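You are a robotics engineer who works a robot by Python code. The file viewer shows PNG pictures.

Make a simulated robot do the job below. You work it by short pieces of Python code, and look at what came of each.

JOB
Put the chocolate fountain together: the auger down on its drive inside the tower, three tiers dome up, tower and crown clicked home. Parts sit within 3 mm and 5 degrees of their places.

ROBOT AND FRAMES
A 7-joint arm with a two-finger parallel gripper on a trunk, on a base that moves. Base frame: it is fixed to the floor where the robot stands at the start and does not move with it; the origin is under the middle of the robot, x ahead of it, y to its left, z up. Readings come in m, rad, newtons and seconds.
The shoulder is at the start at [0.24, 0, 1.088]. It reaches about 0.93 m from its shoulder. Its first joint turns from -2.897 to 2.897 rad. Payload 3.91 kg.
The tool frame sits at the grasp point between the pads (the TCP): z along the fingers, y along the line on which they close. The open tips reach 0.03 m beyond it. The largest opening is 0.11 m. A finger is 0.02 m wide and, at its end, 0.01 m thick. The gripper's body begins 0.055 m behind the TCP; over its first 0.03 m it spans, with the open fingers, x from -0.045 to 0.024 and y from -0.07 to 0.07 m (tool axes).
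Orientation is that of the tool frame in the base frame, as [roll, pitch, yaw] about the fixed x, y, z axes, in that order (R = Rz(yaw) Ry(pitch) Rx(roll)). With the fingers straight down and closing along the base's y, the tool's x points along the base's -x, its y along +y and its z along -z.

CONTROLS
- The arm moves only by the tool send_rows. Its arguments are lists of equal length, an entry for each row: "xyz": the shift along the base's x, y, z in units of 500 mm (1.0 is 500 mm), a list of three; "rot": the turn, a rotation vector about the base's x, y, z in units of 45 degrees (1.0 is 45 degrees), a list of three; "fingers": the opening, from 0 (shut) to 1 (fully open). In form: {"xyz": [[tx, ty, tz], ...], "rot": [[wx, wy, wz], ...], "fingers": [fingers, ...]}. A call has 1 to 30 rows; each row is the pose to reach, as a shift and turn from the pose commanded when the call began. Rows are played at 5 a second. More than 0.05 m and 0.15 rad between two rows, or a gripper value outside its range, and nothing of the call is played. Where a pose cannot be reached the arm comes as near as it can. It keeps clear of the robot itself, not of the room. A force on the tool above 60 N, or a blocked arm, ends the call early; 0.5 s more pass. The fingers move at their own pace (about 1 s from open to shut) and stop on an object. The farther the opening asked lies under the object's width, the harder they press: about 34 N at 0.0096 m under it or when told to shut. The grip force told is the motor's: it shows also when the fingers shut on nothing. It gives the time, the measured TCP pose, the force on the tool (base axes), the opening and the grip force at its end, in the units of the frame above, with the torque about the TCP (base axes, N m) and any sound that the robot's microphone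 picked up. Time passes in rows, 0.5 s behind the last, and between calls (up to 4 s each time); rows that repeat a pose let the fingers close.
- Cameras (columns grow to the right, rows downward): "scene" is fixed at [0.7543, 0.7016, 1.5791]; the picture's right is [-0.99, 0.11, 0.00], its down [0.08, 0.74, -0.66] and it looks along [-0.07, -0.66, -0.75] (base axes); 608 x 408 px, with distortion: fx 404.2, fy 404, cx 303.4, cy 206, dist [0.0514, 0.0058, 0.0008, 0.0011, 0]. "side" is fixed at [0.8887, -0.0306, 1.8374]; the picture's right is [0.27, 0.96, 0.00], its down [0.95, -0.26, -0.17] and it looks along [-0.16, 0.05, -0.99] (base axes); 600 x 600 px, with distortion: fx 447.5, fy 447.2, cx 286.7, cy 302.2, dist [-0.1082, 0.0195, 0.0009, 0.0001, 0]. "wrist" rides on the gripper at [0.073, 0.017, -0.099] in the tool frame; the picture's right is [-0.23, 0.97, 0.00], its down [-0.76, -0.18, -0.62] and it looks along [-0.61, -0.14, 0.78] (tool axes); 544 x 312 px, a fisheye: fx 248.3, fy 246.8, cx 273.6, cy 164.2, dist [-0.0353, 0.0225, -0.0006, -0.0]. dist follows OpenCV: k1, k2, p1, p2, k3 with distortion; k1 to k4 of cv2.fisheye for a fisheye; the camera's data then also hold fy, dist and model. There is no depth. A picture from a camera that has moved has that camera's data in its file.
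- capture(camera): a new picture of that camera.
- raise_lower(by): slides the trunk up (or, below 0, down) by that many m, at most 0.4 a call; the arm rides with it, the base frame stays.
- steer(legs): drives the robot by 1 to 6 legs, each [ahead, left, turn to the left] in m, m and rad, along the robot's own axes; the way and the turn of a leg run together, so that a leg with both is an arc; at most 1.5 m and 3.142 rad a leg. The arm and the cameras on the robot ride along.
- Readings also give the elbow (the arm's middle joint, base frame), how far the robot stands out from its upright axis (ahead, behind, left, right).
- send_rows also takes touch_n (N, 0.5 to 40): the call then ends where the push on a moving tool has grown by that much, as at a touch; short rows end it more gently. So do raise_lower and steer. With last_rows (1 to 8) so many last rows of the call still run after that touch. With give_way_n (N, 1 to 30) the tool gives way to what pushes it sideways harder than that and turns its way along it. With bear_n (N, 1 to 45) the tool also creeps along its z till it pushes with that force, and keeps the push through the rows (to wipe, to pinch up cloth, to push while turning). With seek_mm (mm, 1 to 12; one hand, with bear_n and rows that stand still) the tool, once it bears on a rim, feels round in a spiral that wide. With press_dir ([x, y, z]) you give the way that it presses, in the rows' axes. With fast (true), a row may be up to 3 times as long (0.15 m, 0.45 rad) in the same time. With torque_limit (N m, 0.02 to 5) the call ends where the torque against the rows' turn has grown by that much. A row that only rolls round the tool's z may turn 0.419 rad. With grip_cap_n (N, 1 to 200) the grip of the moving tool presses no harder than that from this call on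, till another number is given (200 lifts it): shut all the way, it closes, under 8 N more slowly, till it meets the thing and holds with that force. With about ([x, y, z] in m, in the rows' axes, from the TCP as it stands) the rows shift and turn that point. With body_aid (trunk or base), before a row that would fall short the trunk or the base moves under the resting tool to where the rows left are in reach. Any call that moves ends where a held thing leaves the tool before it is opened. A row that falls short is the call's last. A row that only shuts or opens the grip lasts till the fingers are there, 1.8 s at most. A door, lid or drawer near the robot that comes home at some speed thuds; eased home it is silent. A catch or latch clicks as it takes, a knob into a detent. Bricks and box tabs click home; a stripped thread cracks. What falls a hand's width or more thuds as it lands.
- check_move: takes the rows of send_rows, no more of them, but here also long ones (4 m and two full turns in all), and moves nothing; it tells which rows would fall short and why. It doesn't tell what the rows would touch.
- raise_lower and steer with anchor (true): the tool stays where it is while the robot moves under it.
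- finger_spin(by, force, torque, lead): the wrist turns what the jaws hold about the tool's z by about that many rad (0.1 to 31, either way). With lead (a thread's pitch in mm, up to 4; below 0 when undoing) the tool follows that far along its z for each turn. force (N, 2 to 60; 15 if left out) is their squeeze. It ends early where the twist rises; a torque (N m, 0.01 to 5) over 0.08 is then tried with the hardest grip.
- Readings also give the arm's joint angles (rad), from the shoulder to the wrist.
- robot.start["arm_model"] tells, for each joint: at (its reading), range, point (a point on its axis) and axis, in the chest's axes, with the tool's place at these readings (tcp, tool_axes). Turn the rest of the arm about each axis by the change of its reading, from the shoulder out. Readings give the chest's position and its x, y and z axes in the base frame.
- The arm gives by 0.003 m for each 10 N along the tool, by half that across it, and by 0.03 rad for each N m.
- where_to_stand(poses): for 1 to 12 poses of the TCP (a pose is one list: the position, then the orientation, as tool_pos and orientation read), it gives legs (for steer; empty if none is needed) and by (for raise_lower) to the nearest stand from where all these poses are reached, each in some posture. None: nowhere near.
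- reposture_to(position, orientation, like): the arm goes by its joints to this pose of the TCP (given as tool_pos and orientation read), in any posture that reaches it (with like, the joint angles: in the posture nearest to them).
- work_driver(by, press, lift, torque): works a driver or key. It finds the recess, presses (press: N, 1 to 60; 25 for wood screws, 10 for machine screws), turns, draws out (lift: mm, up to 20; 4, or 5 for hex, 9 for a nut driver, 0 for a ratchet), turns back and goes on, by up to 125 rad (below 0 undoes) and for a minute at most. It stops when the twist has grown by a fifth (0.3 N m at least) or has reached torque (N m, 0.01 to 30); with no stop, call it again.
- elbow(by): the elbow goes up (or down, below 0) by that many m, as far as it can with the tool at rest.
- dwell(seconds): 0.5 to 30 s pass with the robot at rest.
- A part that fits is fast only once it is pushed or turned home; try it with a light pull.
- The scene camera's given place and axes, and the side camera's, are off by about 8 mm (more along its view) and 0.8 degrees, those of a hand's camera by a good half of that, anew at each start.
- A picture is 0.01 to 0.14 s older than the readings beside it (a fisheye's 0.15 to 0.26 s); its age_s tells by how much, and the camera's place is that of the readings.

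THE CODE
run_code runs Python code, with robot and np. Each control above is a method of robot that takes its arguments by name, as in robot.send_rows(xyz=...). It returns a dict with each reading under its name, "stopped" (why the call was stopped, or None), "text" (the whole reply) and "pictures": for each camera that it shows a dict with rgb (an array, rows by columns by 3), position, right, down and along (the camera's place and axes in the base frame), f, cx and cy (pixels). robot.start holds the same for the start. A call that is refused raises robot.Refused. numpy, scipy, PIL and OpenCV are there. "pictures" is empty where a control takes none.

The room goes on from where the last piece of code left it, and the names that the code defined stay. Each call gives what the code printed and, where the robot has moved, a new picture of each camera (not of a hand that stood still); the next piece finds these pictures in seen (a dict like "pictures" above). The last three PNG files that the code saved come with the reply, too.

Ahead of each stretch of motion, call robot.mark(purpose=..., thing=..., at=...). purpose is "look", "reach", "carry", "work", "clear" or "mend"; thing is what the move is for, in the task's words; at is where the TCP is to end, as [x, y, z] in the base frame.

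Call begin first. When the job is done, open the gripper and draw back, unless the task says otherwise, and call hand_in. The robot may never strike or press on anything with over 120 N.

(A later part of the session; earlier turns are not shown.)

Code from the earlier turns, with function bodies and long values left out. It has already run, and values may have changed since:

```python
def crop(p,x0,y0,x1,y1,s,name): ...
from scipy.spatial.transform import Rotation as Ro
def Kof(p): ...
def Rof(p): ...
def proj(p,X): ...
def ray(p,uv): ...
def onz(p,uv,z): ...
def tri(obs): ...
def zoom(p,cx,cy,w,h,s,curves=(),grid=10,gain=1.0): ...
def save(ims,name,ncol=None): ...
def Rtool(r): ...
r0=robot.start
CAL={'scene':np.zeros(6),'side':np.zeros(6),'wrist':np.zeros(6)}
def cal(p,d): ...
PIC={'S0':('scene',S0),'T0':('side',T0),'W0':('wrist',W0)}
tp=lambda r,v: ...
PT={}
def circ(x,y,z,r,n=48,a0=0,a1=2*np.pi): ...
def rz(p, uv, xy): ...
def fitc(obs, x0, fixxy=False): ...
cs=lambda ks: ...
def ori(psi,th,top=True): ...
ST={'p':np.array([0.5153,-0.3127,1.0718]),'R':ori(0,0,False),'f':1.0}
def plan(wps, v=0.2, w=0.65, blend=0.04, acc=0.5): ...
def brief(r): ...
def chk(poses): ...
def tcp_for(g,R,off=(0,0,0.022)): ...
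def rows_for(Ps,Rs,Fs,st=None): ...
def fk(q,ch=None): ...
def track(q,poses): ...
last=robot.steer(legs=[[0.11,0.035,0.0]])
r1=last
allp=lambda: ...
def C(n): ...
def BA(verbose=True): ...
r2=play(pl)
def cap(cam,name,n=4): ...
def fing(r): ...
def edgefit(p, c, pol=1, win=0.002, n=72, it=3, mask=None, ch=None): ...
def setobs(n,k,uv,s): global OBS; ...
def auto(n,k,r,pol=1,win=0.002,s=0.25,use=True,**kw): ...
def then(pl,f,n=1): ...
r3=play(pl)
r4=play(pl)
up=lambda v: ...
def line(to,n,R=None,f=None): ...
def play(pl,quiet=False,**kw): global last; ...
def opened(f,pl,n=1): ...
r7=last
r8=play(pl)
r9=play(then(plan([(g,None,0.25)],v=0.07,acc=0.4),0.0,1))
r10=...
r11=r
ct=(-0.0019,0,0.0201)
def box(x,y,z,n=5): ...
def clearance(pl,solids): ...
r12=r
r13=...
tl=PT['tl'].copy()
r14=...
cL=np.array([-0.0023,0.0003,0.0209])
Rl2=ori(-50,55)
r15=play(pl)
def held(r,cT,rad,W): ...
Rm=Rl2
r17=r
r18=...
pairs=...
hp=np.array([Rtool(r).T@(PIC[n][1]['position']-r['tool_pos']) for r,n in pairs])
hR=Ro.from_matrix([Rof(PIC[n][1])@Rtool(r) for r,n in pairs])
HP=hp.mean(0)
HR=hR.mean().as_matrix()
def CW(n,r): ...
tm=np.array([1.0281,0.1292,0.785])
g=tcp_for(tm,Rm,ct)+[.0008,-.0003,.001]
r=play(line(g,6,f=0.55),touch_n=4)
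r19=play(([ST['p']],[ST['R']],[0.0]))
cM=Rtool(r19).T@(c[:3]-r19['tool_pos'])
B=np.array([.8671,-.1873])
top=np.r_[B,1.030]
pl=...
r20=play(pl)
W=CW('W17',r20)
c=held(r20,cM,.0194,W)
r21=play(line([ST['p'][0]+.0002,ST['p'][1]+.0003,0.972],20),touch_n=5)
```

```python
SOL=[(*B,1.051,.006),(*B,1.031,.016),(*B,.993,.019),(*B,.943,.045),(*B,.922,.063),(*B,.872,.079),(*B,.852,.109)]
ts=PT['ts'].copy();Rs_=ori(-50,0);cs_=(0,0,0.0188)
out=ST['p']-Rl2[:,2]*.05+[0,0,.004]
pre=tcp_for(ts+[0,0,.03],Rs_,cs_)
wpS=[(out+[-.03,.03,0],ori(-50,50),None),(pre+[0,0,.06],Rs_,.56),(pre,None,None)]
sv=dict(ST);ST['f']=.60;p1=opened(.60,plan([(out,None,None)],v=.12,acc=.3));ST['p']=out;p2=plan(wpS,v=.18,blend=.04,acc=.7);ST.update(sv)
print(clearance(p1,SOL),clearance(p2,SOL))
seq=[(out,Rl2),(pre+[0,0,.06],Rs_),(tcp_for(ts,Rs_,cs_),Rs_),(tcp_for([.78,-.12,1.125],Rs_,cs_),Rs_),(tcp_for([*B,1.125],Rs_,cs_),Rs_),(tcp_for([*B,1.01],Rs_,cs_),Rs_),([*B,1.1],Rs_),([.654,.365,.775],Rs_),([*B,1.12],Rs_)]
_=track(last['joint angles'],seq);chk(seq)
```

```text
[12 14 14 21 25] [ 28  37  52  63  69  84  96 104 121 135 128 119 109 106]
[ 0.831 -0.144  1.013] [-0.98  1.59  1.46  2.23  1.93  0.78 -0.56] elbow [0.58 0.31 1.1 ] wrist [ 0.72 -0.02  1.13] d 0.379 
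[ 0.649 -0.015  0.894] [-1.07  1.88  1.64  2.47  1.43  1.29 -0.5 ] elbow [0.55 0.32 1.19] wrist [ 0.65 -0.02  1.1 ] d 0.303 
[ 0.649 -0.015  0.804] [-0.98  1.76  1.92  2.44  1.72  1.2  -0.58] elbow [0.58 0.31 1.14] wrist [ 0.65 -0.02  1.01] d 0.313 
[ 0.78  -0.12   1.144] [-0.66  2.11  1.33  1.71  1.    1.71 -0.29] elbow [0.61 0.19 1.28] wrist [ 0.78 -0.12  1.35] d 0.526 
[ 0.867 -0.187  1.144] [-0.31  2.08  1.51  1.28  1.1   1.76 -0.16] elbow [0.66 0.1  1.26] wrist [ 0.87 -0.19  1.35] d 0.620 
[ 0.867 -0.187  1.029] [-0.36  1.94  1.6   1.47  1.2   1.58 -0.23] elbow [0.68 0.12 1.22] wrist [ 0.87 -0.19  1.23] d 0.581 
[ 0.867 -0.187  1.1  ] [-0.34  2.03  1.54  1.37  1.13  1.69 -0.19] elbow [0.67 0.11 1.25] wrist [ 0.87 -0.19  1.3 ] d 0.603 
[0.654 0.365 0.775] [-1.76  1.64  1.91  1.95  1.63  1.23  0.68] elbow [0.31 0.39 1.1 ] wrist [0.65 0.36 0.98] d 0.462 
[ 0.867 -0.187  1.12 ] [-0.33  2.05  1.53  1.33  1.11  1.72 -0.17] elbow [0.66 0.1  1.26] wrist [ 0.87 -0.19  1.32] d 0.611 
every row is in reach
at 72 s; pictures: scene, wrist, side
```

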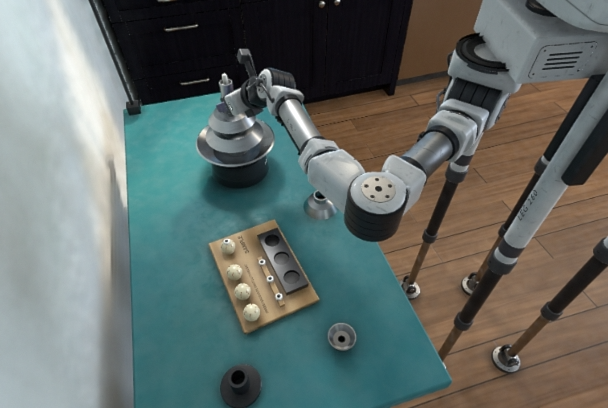

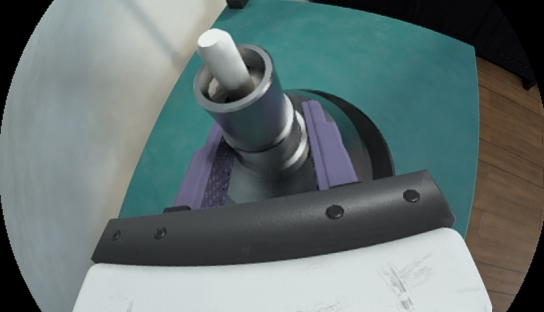

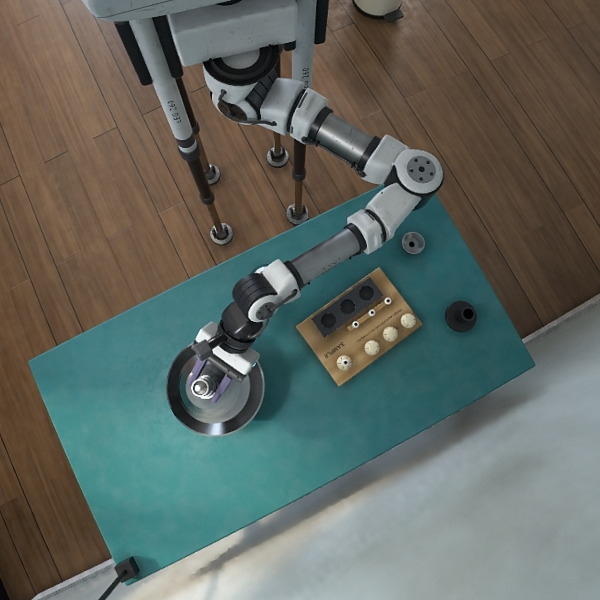

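```python
robot.mark(purpose="clear",thing="middle tier",at=out.tolist())
r=play(p1);r22=r;cap('wrist','W18',1)
assert not r['stopped']
robot.mark(purpose="reach",thing="small tier",at=tcp_for(ts,Rs_,cs_).tolist())
r23=play(p2)
cap('wrist','W19');S=cap('scene','S19');T=cap('side','T19');W=CW('W19',r23)
c=edgefit(W,[*ts,.016],1,.003)[0];print(c)
z=.9663;cv=[circ(*B,z,.0226),circ(*B,z-.0233,.0444),circ(*B,z-.047,.0618)]
save([zoom(S,233,117,90,104,8,cv),zoom(T,212,386,100,104,8,cv)],'a.png')
save([zoom(W,272,110,150,130,6,[circ(*c),circ(*c[:2],c[2]-.0145,.0194)])],'b.png')
```

```text
stopped: None
time: 74.2
tool_pos: [0.8322, -0.1443, 1.0131]
orientation: [-3.141, -0.966, -0.873]
contact_force: [-0.3, -0.4, -1.0]
torque: [0.02, 0.0, -0.02]
finger_gap: 0.0661
grasp_force: 0.0
joint angles: [-0.988, 1.585, 1.452, 2.239, 1.943, 0.78, -0.562]
elbow: [0.5801, 0.3168, 1.0989]
joints allow a turn about the tool's z of: [4.014, -2.967]
trunk travel left (down, up): [-0.603, 0.08]
robot x, y, heading: [0.1098, 0.0357, 0.001]
stands out: [0.773, 0.34, 0.346, 0.34]
chest position: [0.2504, 0.0344, 1.0879]
chest axes: [[1.0, -0.0017, 0.0], [0.0017, 1.0, 0.0], [0.0, 0.0, 1.0]]
cmd [ 0.8313 -0.1439  1.0128] err mm [ 0.9 -0.4  0.3] rot err [-0.0044 -0.0042  0.0002]
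stopped: None
time: 77.4
tool_pos: [0.6478, -0.0163, 0.8332]
orientation: [-3.141, -0.003, -0.876]
contact_force: [-0.6, 0.1, 0.4]
torque: [0.02, -0.01, 0.0]
finger_gap: 0.0628
grasp_force: 0.2
joint angles: [-1.009, 1.817, 1.838, 2.468, 1.625, 1.211, -0.562]
elbow: [0.5675, 0.3122, 1.1664]
joints allow a turn about the tool's z of: [3.491, -2.443]
trunk travel left (down, up): [-0.603, 0.08]
robot x, y, heading: [0.1098, 0.0357, 0.001]
stands out: [0.595, 0.34, 0.353, 0.34]
chest position: [0.2505, 0.0346, 1.0895]
chest axes: [[1.0, -0.0017, 0.0], [0.0017, 1.0, 0.0], [0.0, 0.0, 1.0]]
cmd [ 0.6488 -0.0155  0.8338] err mm [-1.  -0.8 -0.6] rot err [-0.0019 -0.0024 -0.0033]
[ 0.64991557 -0.01767132  0.78501008  0.01618711]
at 77 s; pictures: scene, wrist, side, a.png, b.png
```

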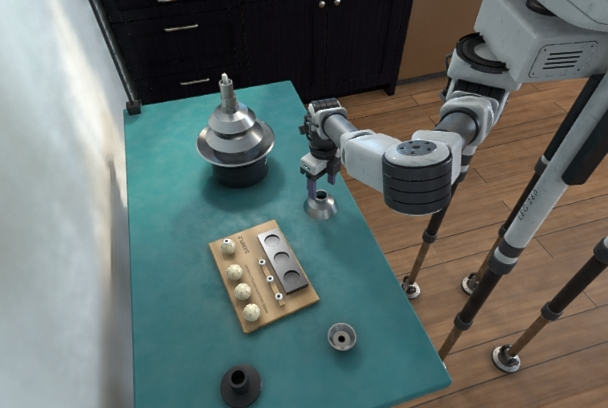

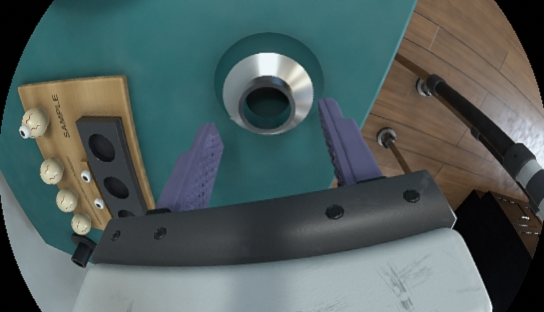

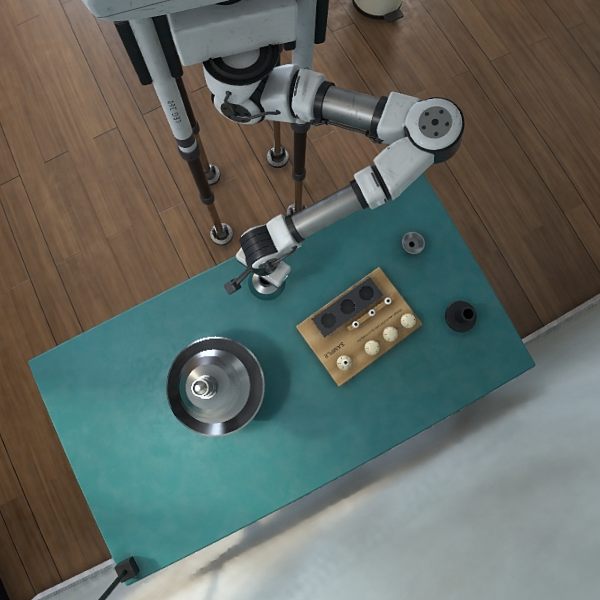

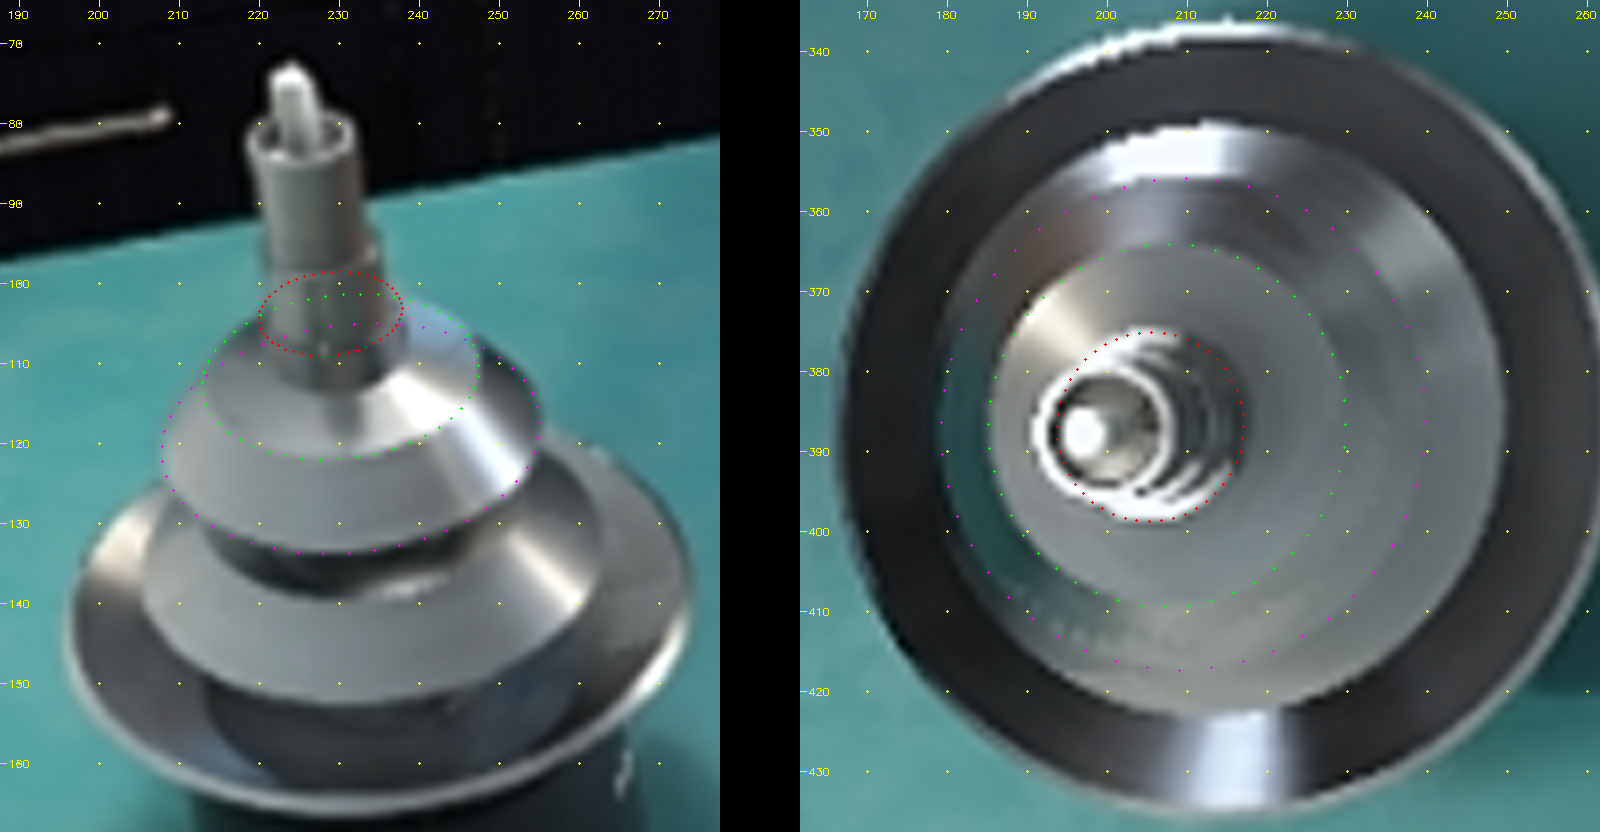

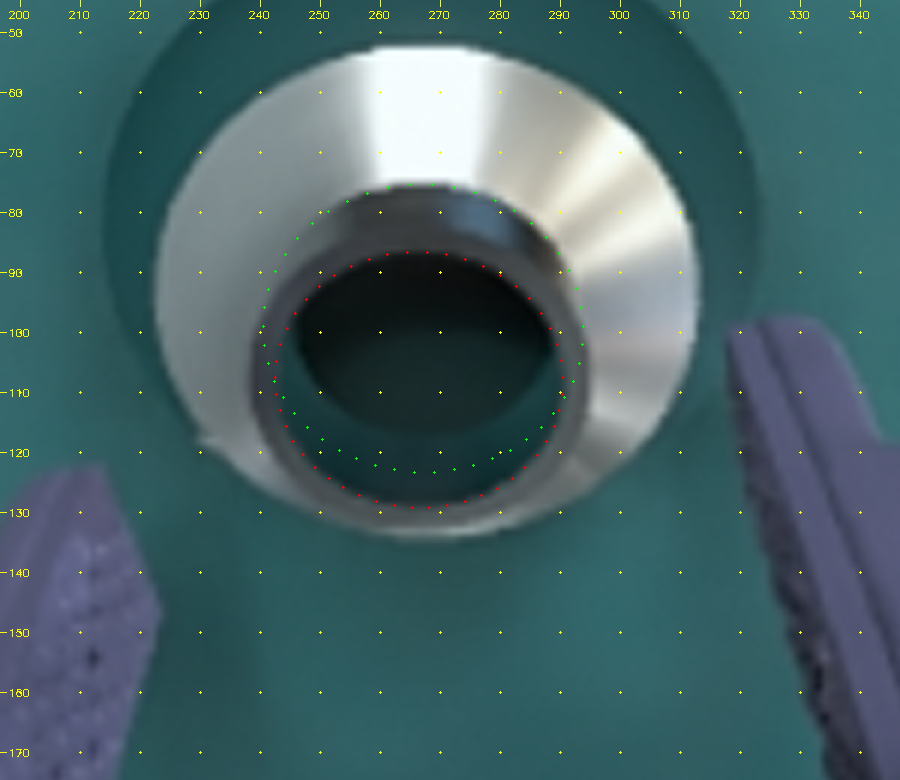

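```python
ts=np.array([.6494,-.0168,.785])
g=tcp_for(ts,Rs_,cs_)+[.0008,.0005,.0006]
r=play(line(g,6,f=0.5),touch_n=4)
assert not r['stopped']
r24=play(([ST['p']],[ST['R']],[0.0]))
cap('wrist','W20',1);c=edgefit(CW('W20',r24),[*ts,.0163],1,.003)[0];cS=Rtool(r24).T@(c[:3]-r24['tool_pos']);print(c,cS)
assert .035<r24['finger_gap']<.040 and np.linalg.norm(cS-cs_)<.004
robot.mark(purpose="carry",thing="small tier",at=tcp_for([*B,1.012],Rs_,cS).tolist())
pl=plan([(ST['p']+[0,0,.09],None,None),(tcp_for([.79,-.127,1.122],Rs_,cS),None,None),(tcp_for([*B,1.122],Rs_,cS),None,None),(tcp_for([*B,1.054],Rs_,cS),None,None)],v=.17,blend=.03,acc=.9)
print(np.array([p+R@cS for p,R in zip(pl[0],pl[1])]).round(3)[-10:])
r25=play(pl)
cap('wrist','W21');W=CW('W21',r25);c=held(r25,cS,.0163,W)
save([zoom(W,270,120,110,100,9,[circ(*c),circ(*top,.0128),circ(*top,.015),circ(*B,1.0495,.0045),circ(*c[:2],c[2]-.018,c[3])])],'a.png')
```

```text
stopped: None
time: 79.0
tool_pos: [0.649, -0.0164, 0.8046]
orientation: [-3.141, -0.003, -0.876]
contact_force: [0.7, -0.1, 0.2]
torque: [-0.01, -0.05, 0.01]
finger_gap: 0.055
grasp_force: 0.3
joint angles: [-0.981, 1.773, 1.925, 2.445, 1.716, 1.187, -0.583]
elbow: [0.5763, 0.3114, 1.1475]
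joints allow a turn about the tool's z of: [3.491, -2.443]
trunk travel left (down, up): [-0.603, 0.08]
robot x, y, heading: [0.1098, 0.0357, 0.001]
stands out: [0.597, 0.34, 0.35, 0.34]
chest position: [0.2505, 0.0346, 1.0894]
chest axes: [[1.0, -0.0017, 0.0], [0.0017, 1.0, -0.0001], [0.0, 0.0001, 1.0]]
cmd [ 0.6502 -0.0163  0.8044] err mm [-1.2 -0.1  0.2] rot err [-0.0019 -0.0024 -0.0033]
stopped: None
time: 80.3
tool_pos: [0.649, -0.0163, 0.8045]
orientation: [-3.141, -0.003, -0.876]
contact_force: [-0.6, 0.4, -0.9]
mean force: [-0.1, -0.05, -0.05]
torque: [0.0, -0.02, -0.02]
finger_gap: 0.0377
grasp_force: 34.3
joint angles: [-0.981, 1.773, 1.925, 2.445, 1.717, 1.187, -0.585]
elbow: [0.5801, 0.3125, 1.1477]
joints allow a turn about the tool's z of: [3.491, -2.443]
trunk travel left (down, up): [-0.603, 0.08]
robot x, y, heading: [0.1098, 0.0357, 0.001]
stands out: [0.597, 0.34, 0.35, 0.34]
chest position: [0.2505, 0.0346, 1.0894]
chest axes: [[1.0, -0.0017, 0.0], [0.0017, 1.0, 0.0], [0.0, 0.0, 1.0]]
cmd [ 0.6502 -0.0163  0.8044] err mm [-1.2  0.   0.1] rot err [-0.0019 -0.0024 -0.0033]
[ 0.64945169 -0.01691948  0.785       0.01629459] [7.06557001e-04 6.11838995e-05 1.95021746e-02]
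[[ 0.761 -0.104  1.071]
 [ 0.777 -0.116  1.098]
 [ 0.796 -0.131  1.117]
 [ 0.82  -0.151  1.122]
 [ 0.847 -0.171  1.122]
 [ 0.863 -0.184  1.11 ]
 [ 0.867 -0.187  1.088]
 [ 0.867 -0.187  1.069]
 [ 0.867 -0.187  1.058]
 [ 0.867 -0.187  1.054]]
stopped: None
time: 84.9
tool_pos: [0.8669, -0.1861, 1.073]
orientation: [-3.141, -0.003, -0.876]
contact_force: [-0.3, 0.0, -0.6]
torque: [0.0, 0.02, 0.01]
finger_gap: 0.0377
grasp_force: 33.6
joint angles: [-0.354, 1.944, 1.496, 1.417, 1.211, 1.693, -0.229]
elbow: [0.6749, 0.1161, 1.221]
joints allow a turn about the tool's z of: [3.142, -2.793]
trunk travel left (down, up): [-0.603, 0.08]
robot x, y, heading: [0.1098, 0.0357, 0.001]
stands out: [0.815, 0.34, 0.34, 0.34]
chest position: [0.2502, 0.0341, 1.0874]
chest axes: [[1.0, -0.0017, -0.0001], [0.0017, 1.0, 0.0], [0.0001, 0.0, 1.0]]
cmd [ 0.8667 -0.1867  1.0735] err mm [ 0.2  0.6 -0.5] rot err [-0.0019 -0.0024 -0.0033]
held [ 0.8674 -0.1867  1.0535  0.0164] [266.8 132.1] (52, 4.579388970520056e-05) in tool [0.0007 0.0001 0.0195]
at 85 s; pictures: scene, wrist, side, a.png
```

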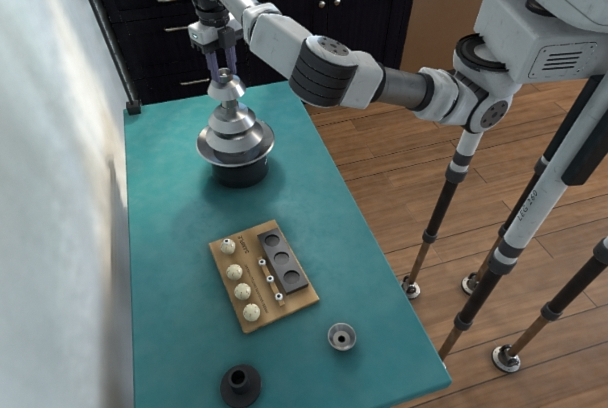

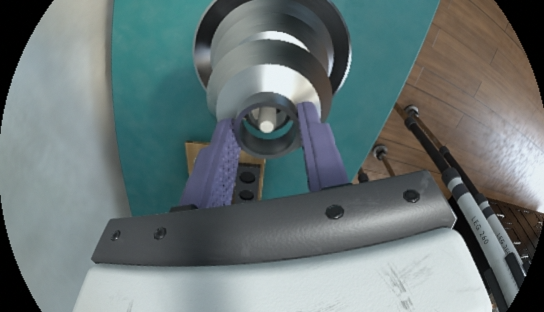

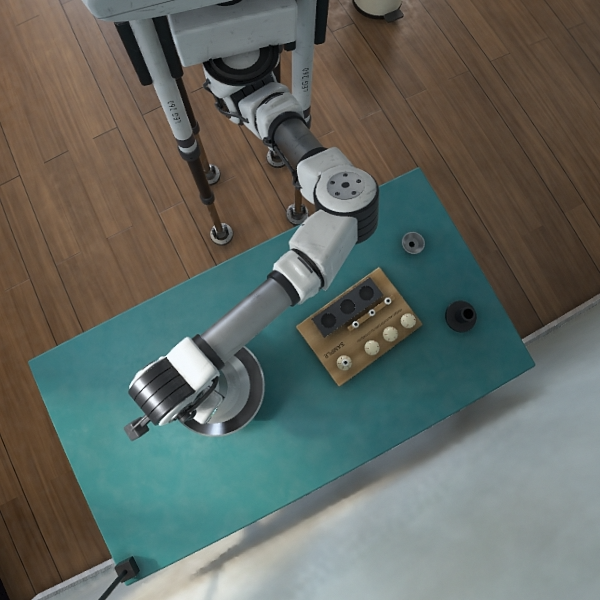

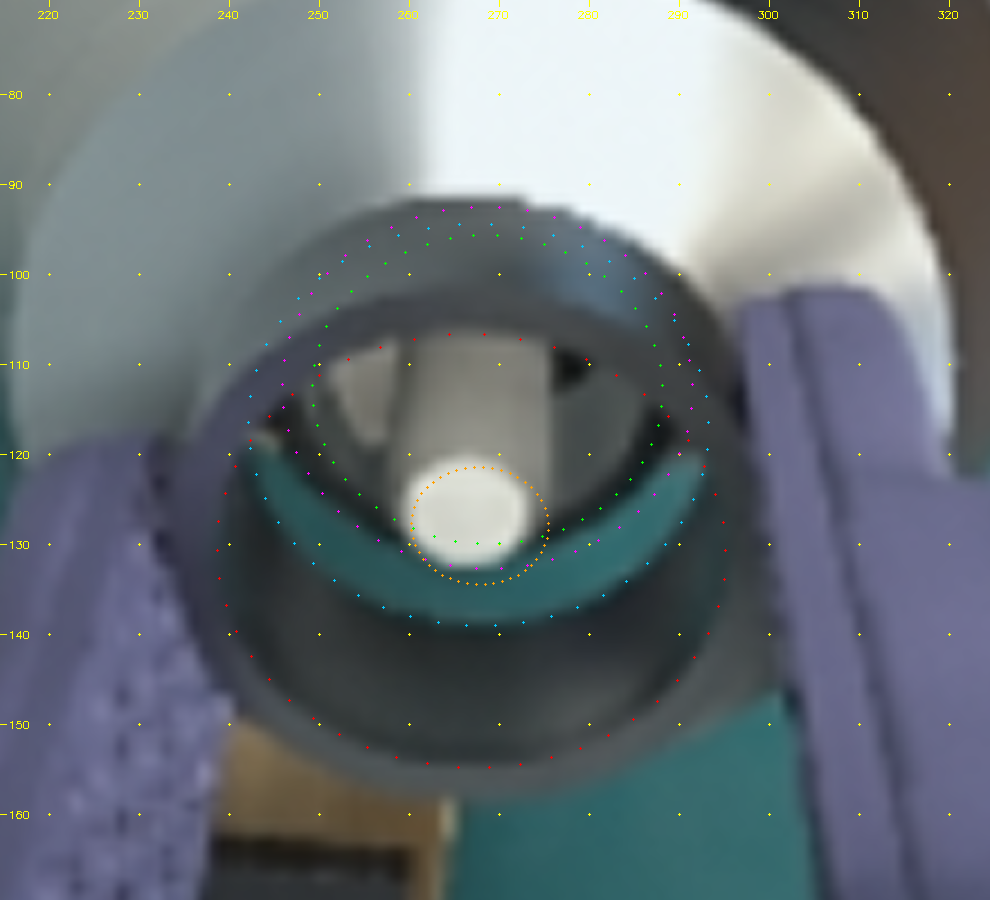

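```python
k=edgefit(W,[*B,1.0495,.0043],-1,.0015);print('knob',k)
print('knob W17',edgefit(CW('W17',r20),[*B,1.0495,.0043],-1,.0012)[0],'W13',edgefit(CW('W13',r15),[B[0]+.0004,B[1]-.001,1.0495,.0043],-1,.0012)[0])
t=edgefit(W,[*top,.0147],1,.0015,n=180,mask=lambda uv:uv[1]>116 and abs(uv[0]-266.5)>8,ch=[-1.5,1,1]);print('rim',t)
print('tier M rim',edgefit(W,[*B,.9663-.047,.0618],0,.003,n=180,mask=lambda uv:uv[1]<80))
print('bowl rim',edgefit(W,[*B,.850,.108],0,.003,n=180,mask=lambda uv:3<uv[1]<80,ch=[-1.5,1,1]))
print('collar',c)
```

```text
knob (array([ 0.8683667 , -0.1878207 ,  1.0495    ,  0.00405011]), array([266.2650891 , 126.54271868]), 72, 3.7242508393861996e-05)
knob W17 [ 0.86679181 -0.18803445  1.0495      0.00423171] W13 [ 0.86768807 -0.18895601  1.0495      0.00414177]
rim (array([ 0.86887161, -0.18868339,  1.03      ,  0.01588264]), array([267.09175523, 110.63986462]), 55, 5.6761275470783995e-05)
tier M rim (array([ 0.8676765 , -0.18556131,  0.9193    ,  0.06261685]), array([269.98999739,  68.8186364 ]), 69, 9.74230401096932e-05)
bowl rim (array([ 0.86603489, -0.18639081,  0.85      ,  0.10638344]), array([272.4488246 ,  54.74550494]), 45, 0.00018395064459267307)
collar [ 0.86736246 -0.18671588  1.0535      0.01636163]
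at 85 s; pictures: none, as the robot has not moved
```

```python
xy=ST['p'][:2]+[.0006,-.0011]
zs=[1.0715,1.069,1.0665,1.064,1.061,1.057,1.052,1.047,1.042,1.037,1.033,1.029,1.025]
r26=play(([np.r_[xy,z] for z in zs],[Rs_]*len(zs),[0.]*len(zs)),touch_n=5)
print('collar top',tp(r26,cS))
```

```text
stopped: stopped in row 13: the force on the tool changed by as much as was asked; the commanded pose now lies on the row's line, as far along as the tool got
time: 88.1
tool_pos: [0.8663, -0.1878, 1.0336]
orientation: [-3.141, -0.003, -0.876]
contact_force: [0.1, -0.2, 0.9]
torque: [-0.02, 0.0, 0.02]
finger_gap: 0.0377
grasp_force: 33.5
joint angles: [-0.367, 1.897, 1.534, 1.475, 1.251, 1.632, -0.253]
elbow: [0.6802, 0.1194, 1.205]
joints allow a turn about the tool's z of: [3.142, -2.793]
trunk travel left (down, up): [-0.602, 0.08]
robot x, y, heading: [0.1098, 0.0357, 0.001]
stands out: [0.814, 0.34, 0.34, 0.34]
chest position: [0.25, 0.0342, 1.0874]
chest axes: [[1.0, -0.0018, 0.0001], [0.0018, 1.0, -0.0001], [-0.0001, 0.0001, 1.0]]
stopped in row 13: the force on the tool changed by as much as was asked; the commanded pose now lies on the row's line, as far along as the tool got
cmd [ 0.8673 -0.1878  1.0336] err mm [-1.  0.  0.] rot err [-0.0019 -0.0024 -0.0033]
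collar top [ 0.86675169 -0.18841948  1.0141    ]
at 88 s; pictures: scene, wrist, side
```

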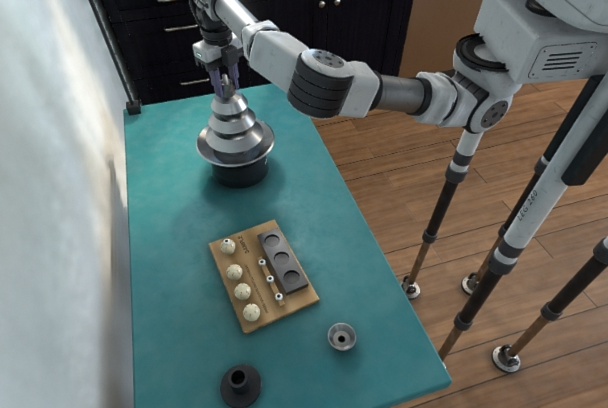

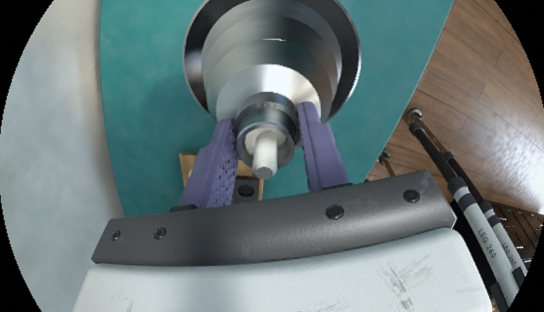

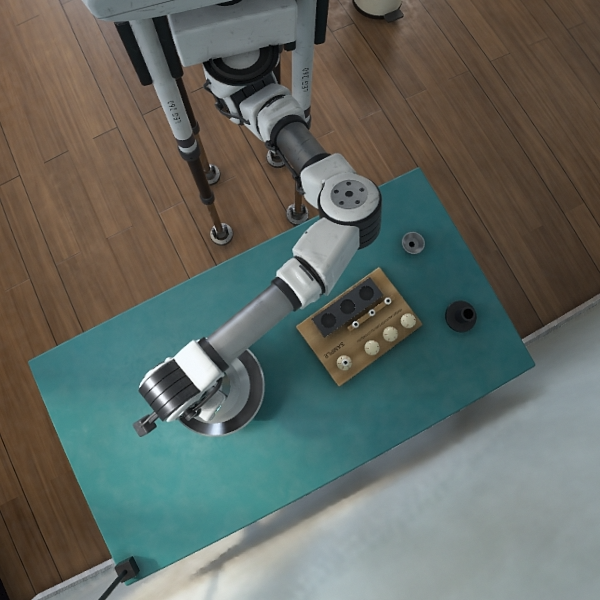

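```python
W=CW('W14',r17)
cr=PT['cr'].copy()
cv=[circ(*cr,.0295),circ(*cr[:2],.7365,.019),circ(*cr[:2],.750,.019)]
save([zoom(C('W2'),530,106,36,36,14,gain=1.5),zoom(C('W2'),530,106,36,36,14,cv,gain=1.5),zoom(C('W0'),530,83,36,36,14,gain=1.5)],'a.png')
cap('wrist','W22');W2=CW('W22',r26)
print(edgefit(W2,[*top,.0128],0,.002)[0],edgefit(W2,[*B,1.0495,.0043],0,.0015)[0])
save([zoom(W,255,75,130,140,6,[circ(*B,.996,.0155),circ(*B,.948,.0185)]),zoom(W2,268,135,100,110,7,[circ(*top,.0128)],gain=1.3)],'b.png')
```

```text
[ 0.86689925 -0.18806953  1.03        0.01280733] [ 0.86661425 -0.18728696  1.0495      0.00404552]
at 88 s; pictures: a.png, b.png
```

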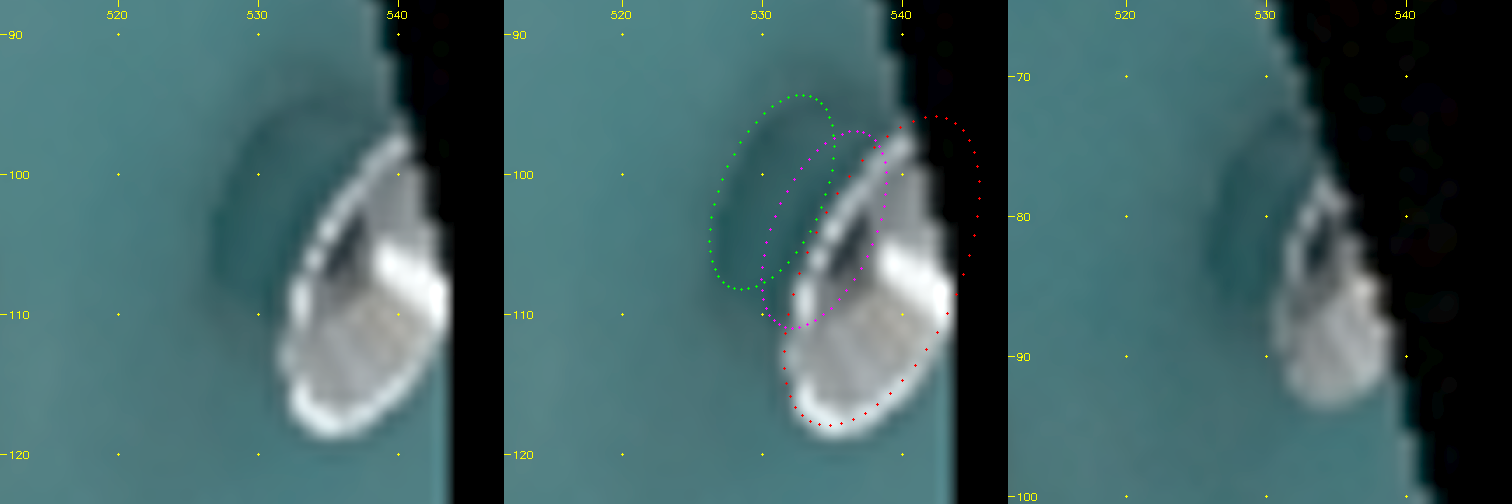

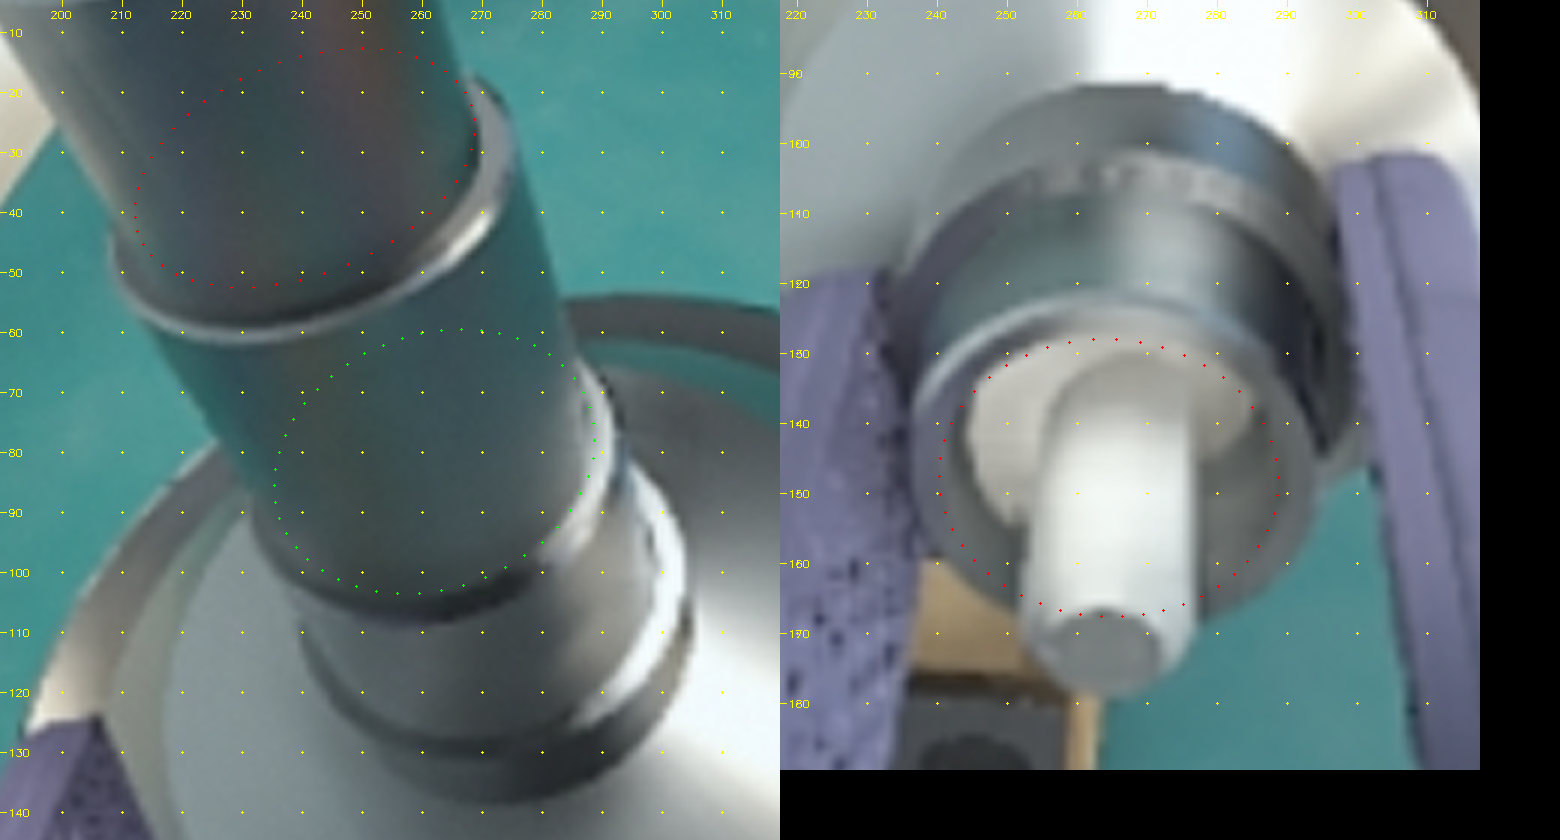

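```python
# back-project points of each shoulder's outer edge onto the tower's known cylinders
def oncyl(p,uv,xy,r,far=False):
    d=ray(p,uv)[0];o=p['position'][:2]-xy;a=d[:2]@d[:2];b=o@d[:2];q=b*b-a*(o@o-r*r)
    t=(-b+(1 if far else -1)*np.sqrt(max(q,0)))/a;return (p['position']+t*d)[2].round(4)
W=CW('W14',r17)
print('axis radii',[rz(W,u,B) for u in[(190,16),(267.5,15),(215,60),(277,35),(231,92),(285.5,62)]])
for r_ in (0,.0005): print('s3',oncyl(W,(232,61.9),B,.0187+r_),'s2',oncyl(W,(260,109.2),B,.0218+r_),'collar L',oncyl(W,(270,132),B,.0257+r_))
W=CW('W2',r2);tw=PT['tw'];print(tw)
g_=W['rgb'].astype(float).mean(2)
print([(v,int(g_[v,270:274].mean())) for v in range(38,98)])
for v,r_ in((90.4,.0156),(69.4,.0187),(53.2,.0218),(40.9,.0249)): print(oncyl(W,(271.3,v),tw[:2],r_)+.080)
W=CW('W18',r22)
save([zoom(W,255,80,130,150,6,[circ(*B,.996,.0156),circ(*B,.992,.0187),circ(*B,.9663,.0226),circ(*top,.0128)],gain=1.2),zoom(C('W14'),255,75,130,140,6,gain=1.2)],'a.png')
```

```text
axis radii [(0.0176, 1.0203), (0.0163, 1.0013), (0.0189, 0.9866), (0.0181, 0.9855), (0.0214, 0.9548), (0.0187, 0.9605)]
s3 0.9922 s2 0.9461 collar L 0.9171
s3 0.9928 s2 0.947 collar L 0.9183
[ 0.70583222 -0.24579897  0.94963758]
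[(38, 70), (39, 69), (40, 70), (41, 119), (42, 155), (43, 67), (44, 57), (45, 66), (46, 67), (47, 68), (48, 68), (49, 69), (50, 70), (51, 69), (52, 65), (53, 103), (54, 194), (55, 89), (56, 48), (57, 63), (58, 67), (59, 67), (60, 67), (61, 66), (62, 67), (63, 68), (64, 68), (65, 69), (66, 69), (67, 68), (68, 64), (69, 90), (70, 199), (71, 225), (72, 105), (73, 47), (74, 55), (75, 62), (76, 63), (77, 64), (78, 64), (79, 64), (80, 65), (81, 66), (82, 66), (83, 66), (84, 67), (85, 67), (86, 67), (87, 67), (88, 65), (89, 64), (90, 99), (91, 167), (92, 210), (93, 108), (94, 62), (95, 57), (96, 44), (97, 26)]
1.0285
0.9916999999999999
0.9480999999999999
0.8974
at 88 s; pictures: a.png
```

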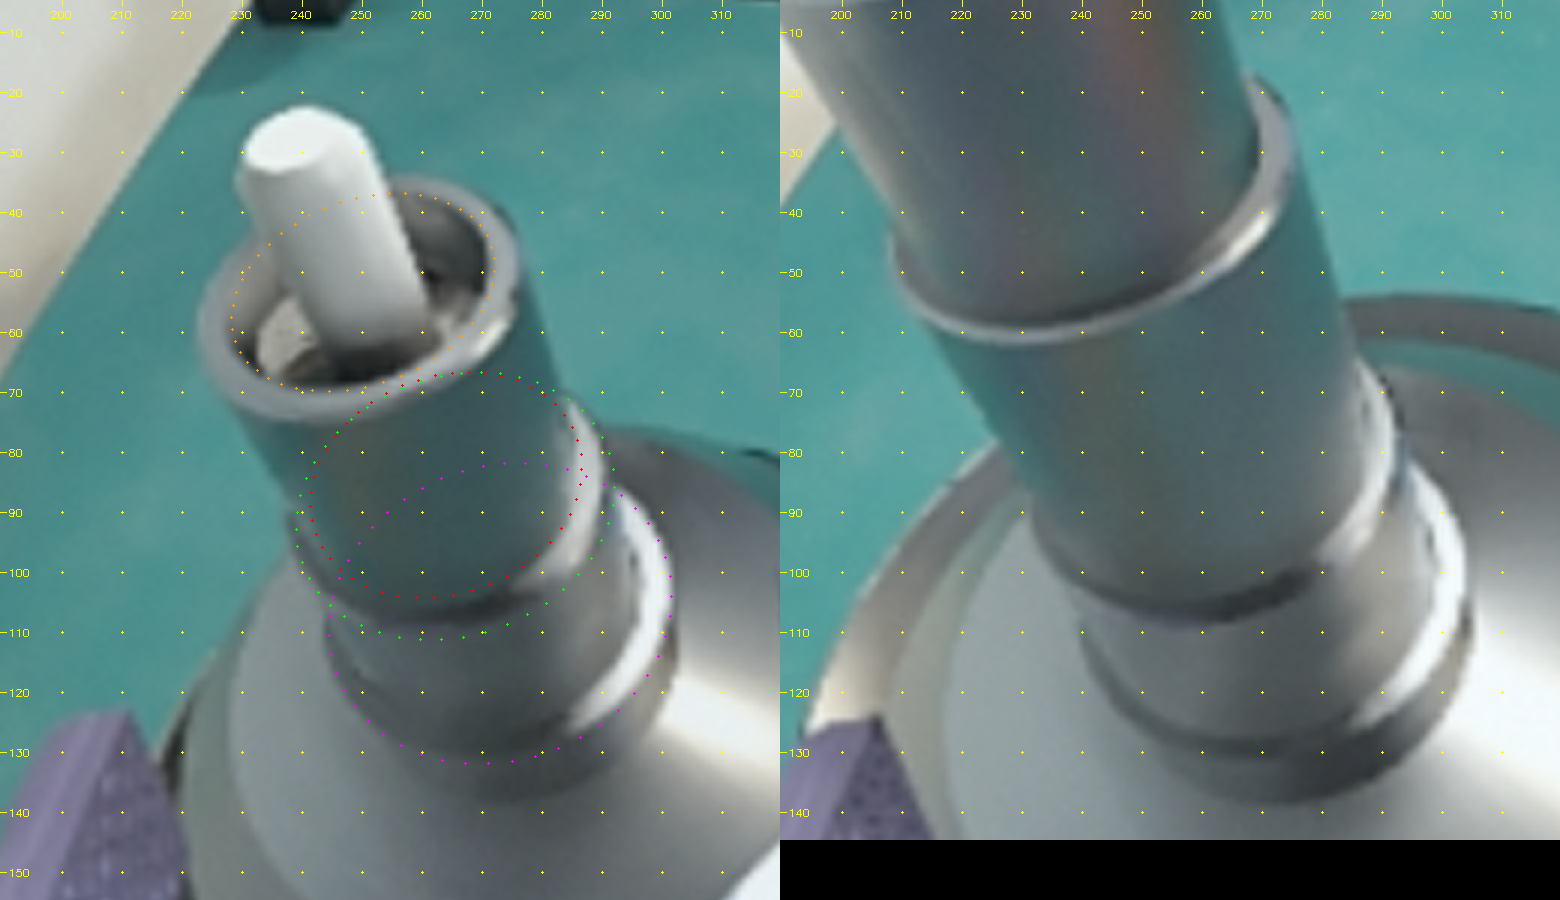

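```python
cc_=(0,0,0.014);pre=tcp_for(cr+[0,0,.033],Rs_,cc_)
SOL=[(*B,1.051,.006),(*B,1.031,.016),(*B,.991,.035),(*B,.97,.047),(*B,.922,.063),(*B,.872,.079),(*B,.852,.109),(.78,.15,.775,.12)]
out=np.r_[ST['p'][:2],1.095]
sv=dict(ST);ST['f']=.55;p1=opened(.55,plan([(out,None,None)],v=.13,acc=.3));ST['p']=out
p2=plan([(out+[-.02,.05,.002],None,None),(pre+[0,0,.06],None,.75),(pre,None,None)],v=.2,blend=.04,acc=.7);ST.update(sv)
print(clearance(p1,SOL),clearance(p2,SOL));assert clearance(p2,SOL).min()>12
robot.mark(purpose="clear",thing="small tier",at=out.tolist())
r=play(p1);r27=r;cap('wrist','W23',1)
assert not r['stopped']
robot.mark(purpose="reach",thing="crown",at=tcp_for(cr,Rs_,cc_).tolist())
r28=play(p2)
cap('wrist','W24');S=cap('scene','S24');T=cap('side','T24');W=CW('W24',r28)
c=edgefit(W,[*cr,.0295],1,.003,ch=[-1.5,1,1])[0];print(c)
h=edgefit(W,[*PT['ch'],.007],1,.003)[0];print(h)
z=1.0141;cv=[circ(*B,z,.0194),circ(*B,z-.0233,.0348),circ(*B,z-.047,.046)]
save([zoom(S,233,117,90,104,8,cv),zoom(T,212,386,100,104,8,cv)],'a.png')
save([zoom(W,272,110,150,130,6,[circ(*c),circ(*h)])],'b.png')
```

```text
[13 14 14 25 28] [ 27  25  36  60  86 105 116 137 163 186 171 155 140 125 112 109 118 123
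 120 117 116]
stopped: None
time: 90.0
tool_pos: [0.8669, -0.1885, 1.0946]
orientation: [-3.141, -0.005, -0.876]
contact_force: [-0.4, -0.1, 0.0]
torque: [0.02, 0.0, -0.04]
finger_gap: 0.0608
grasp_force: 0.0
joint angles: [-0.342, 1.97, 1.478, 1.382, 1.192, 1.723, -0.216]
elbow: [0.6737, 0.1103, 1.2282]
joints allow a turn about the tool's z of: [3.142, -2.793]
trunk travel left (down, up): [-0.602, 0.08]
robot x, y, heading: [0.1098, 0.0357, 0.001]
stands out: [0.815, 0.34, 0.34, 0.34]
chest position: [0.2501, 0.0342, 1.0874]
chest axes: [[1.0, -0.0017, 0.0], [0.0017, 1.0, 0.0], [0.0, 0.0, 1.0]]
cmd [ 0.8673 -0.1878  1.095 ] err mm [-0.4 -0.7 -0.4] rot err [-0.0035 -0.0037 -0.0033]
stopped: None
time: 94.6
tool_pos: [0.6534, 0.3668, 0.8115]
orientation: [-3.14, 0.004, -0.877]
contact_force: [0.1, 0.8, -0.1]
torque: [0.02, -0.01, 0.03]
finger_gap: 0.0814
grasp_force: 0.1
joint angles: [-1.819, 1.525, 1.73, 1.976, 1.677, 1.447, 0.705]
elbow: [0.2971, 0.3893, 1.065]
joints allow a turn about the tool's z of: [2.269, -3.84]
trunk travel left (down, up): [-0.602, 0.08]
robot x, y, heading: [0.1098, 0.0357, 0.001]
stands out: [0.601, 0.34, 0.42, 0.34]
chest position: [0.2501, 0.0342, 1.0876]
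chest axes: [[1.0, -0.0017, 0.0], [0.0017, 1.0, -0.0001], [0.0, 0.0001, 1.0]]
cmd [0.6546 0.3657 0.8121] err mm [-1.2  1.1 -0.6] rot err [ 0.0041  0.0013 -0.0043]
[0.65515824 0.36497347 0.76507483 0.02978766]
[0.65567708 0.36440802 0.75188656 0.00752941]
at 95 s; pictures: scene, wrist, side, a.png, b.png
```

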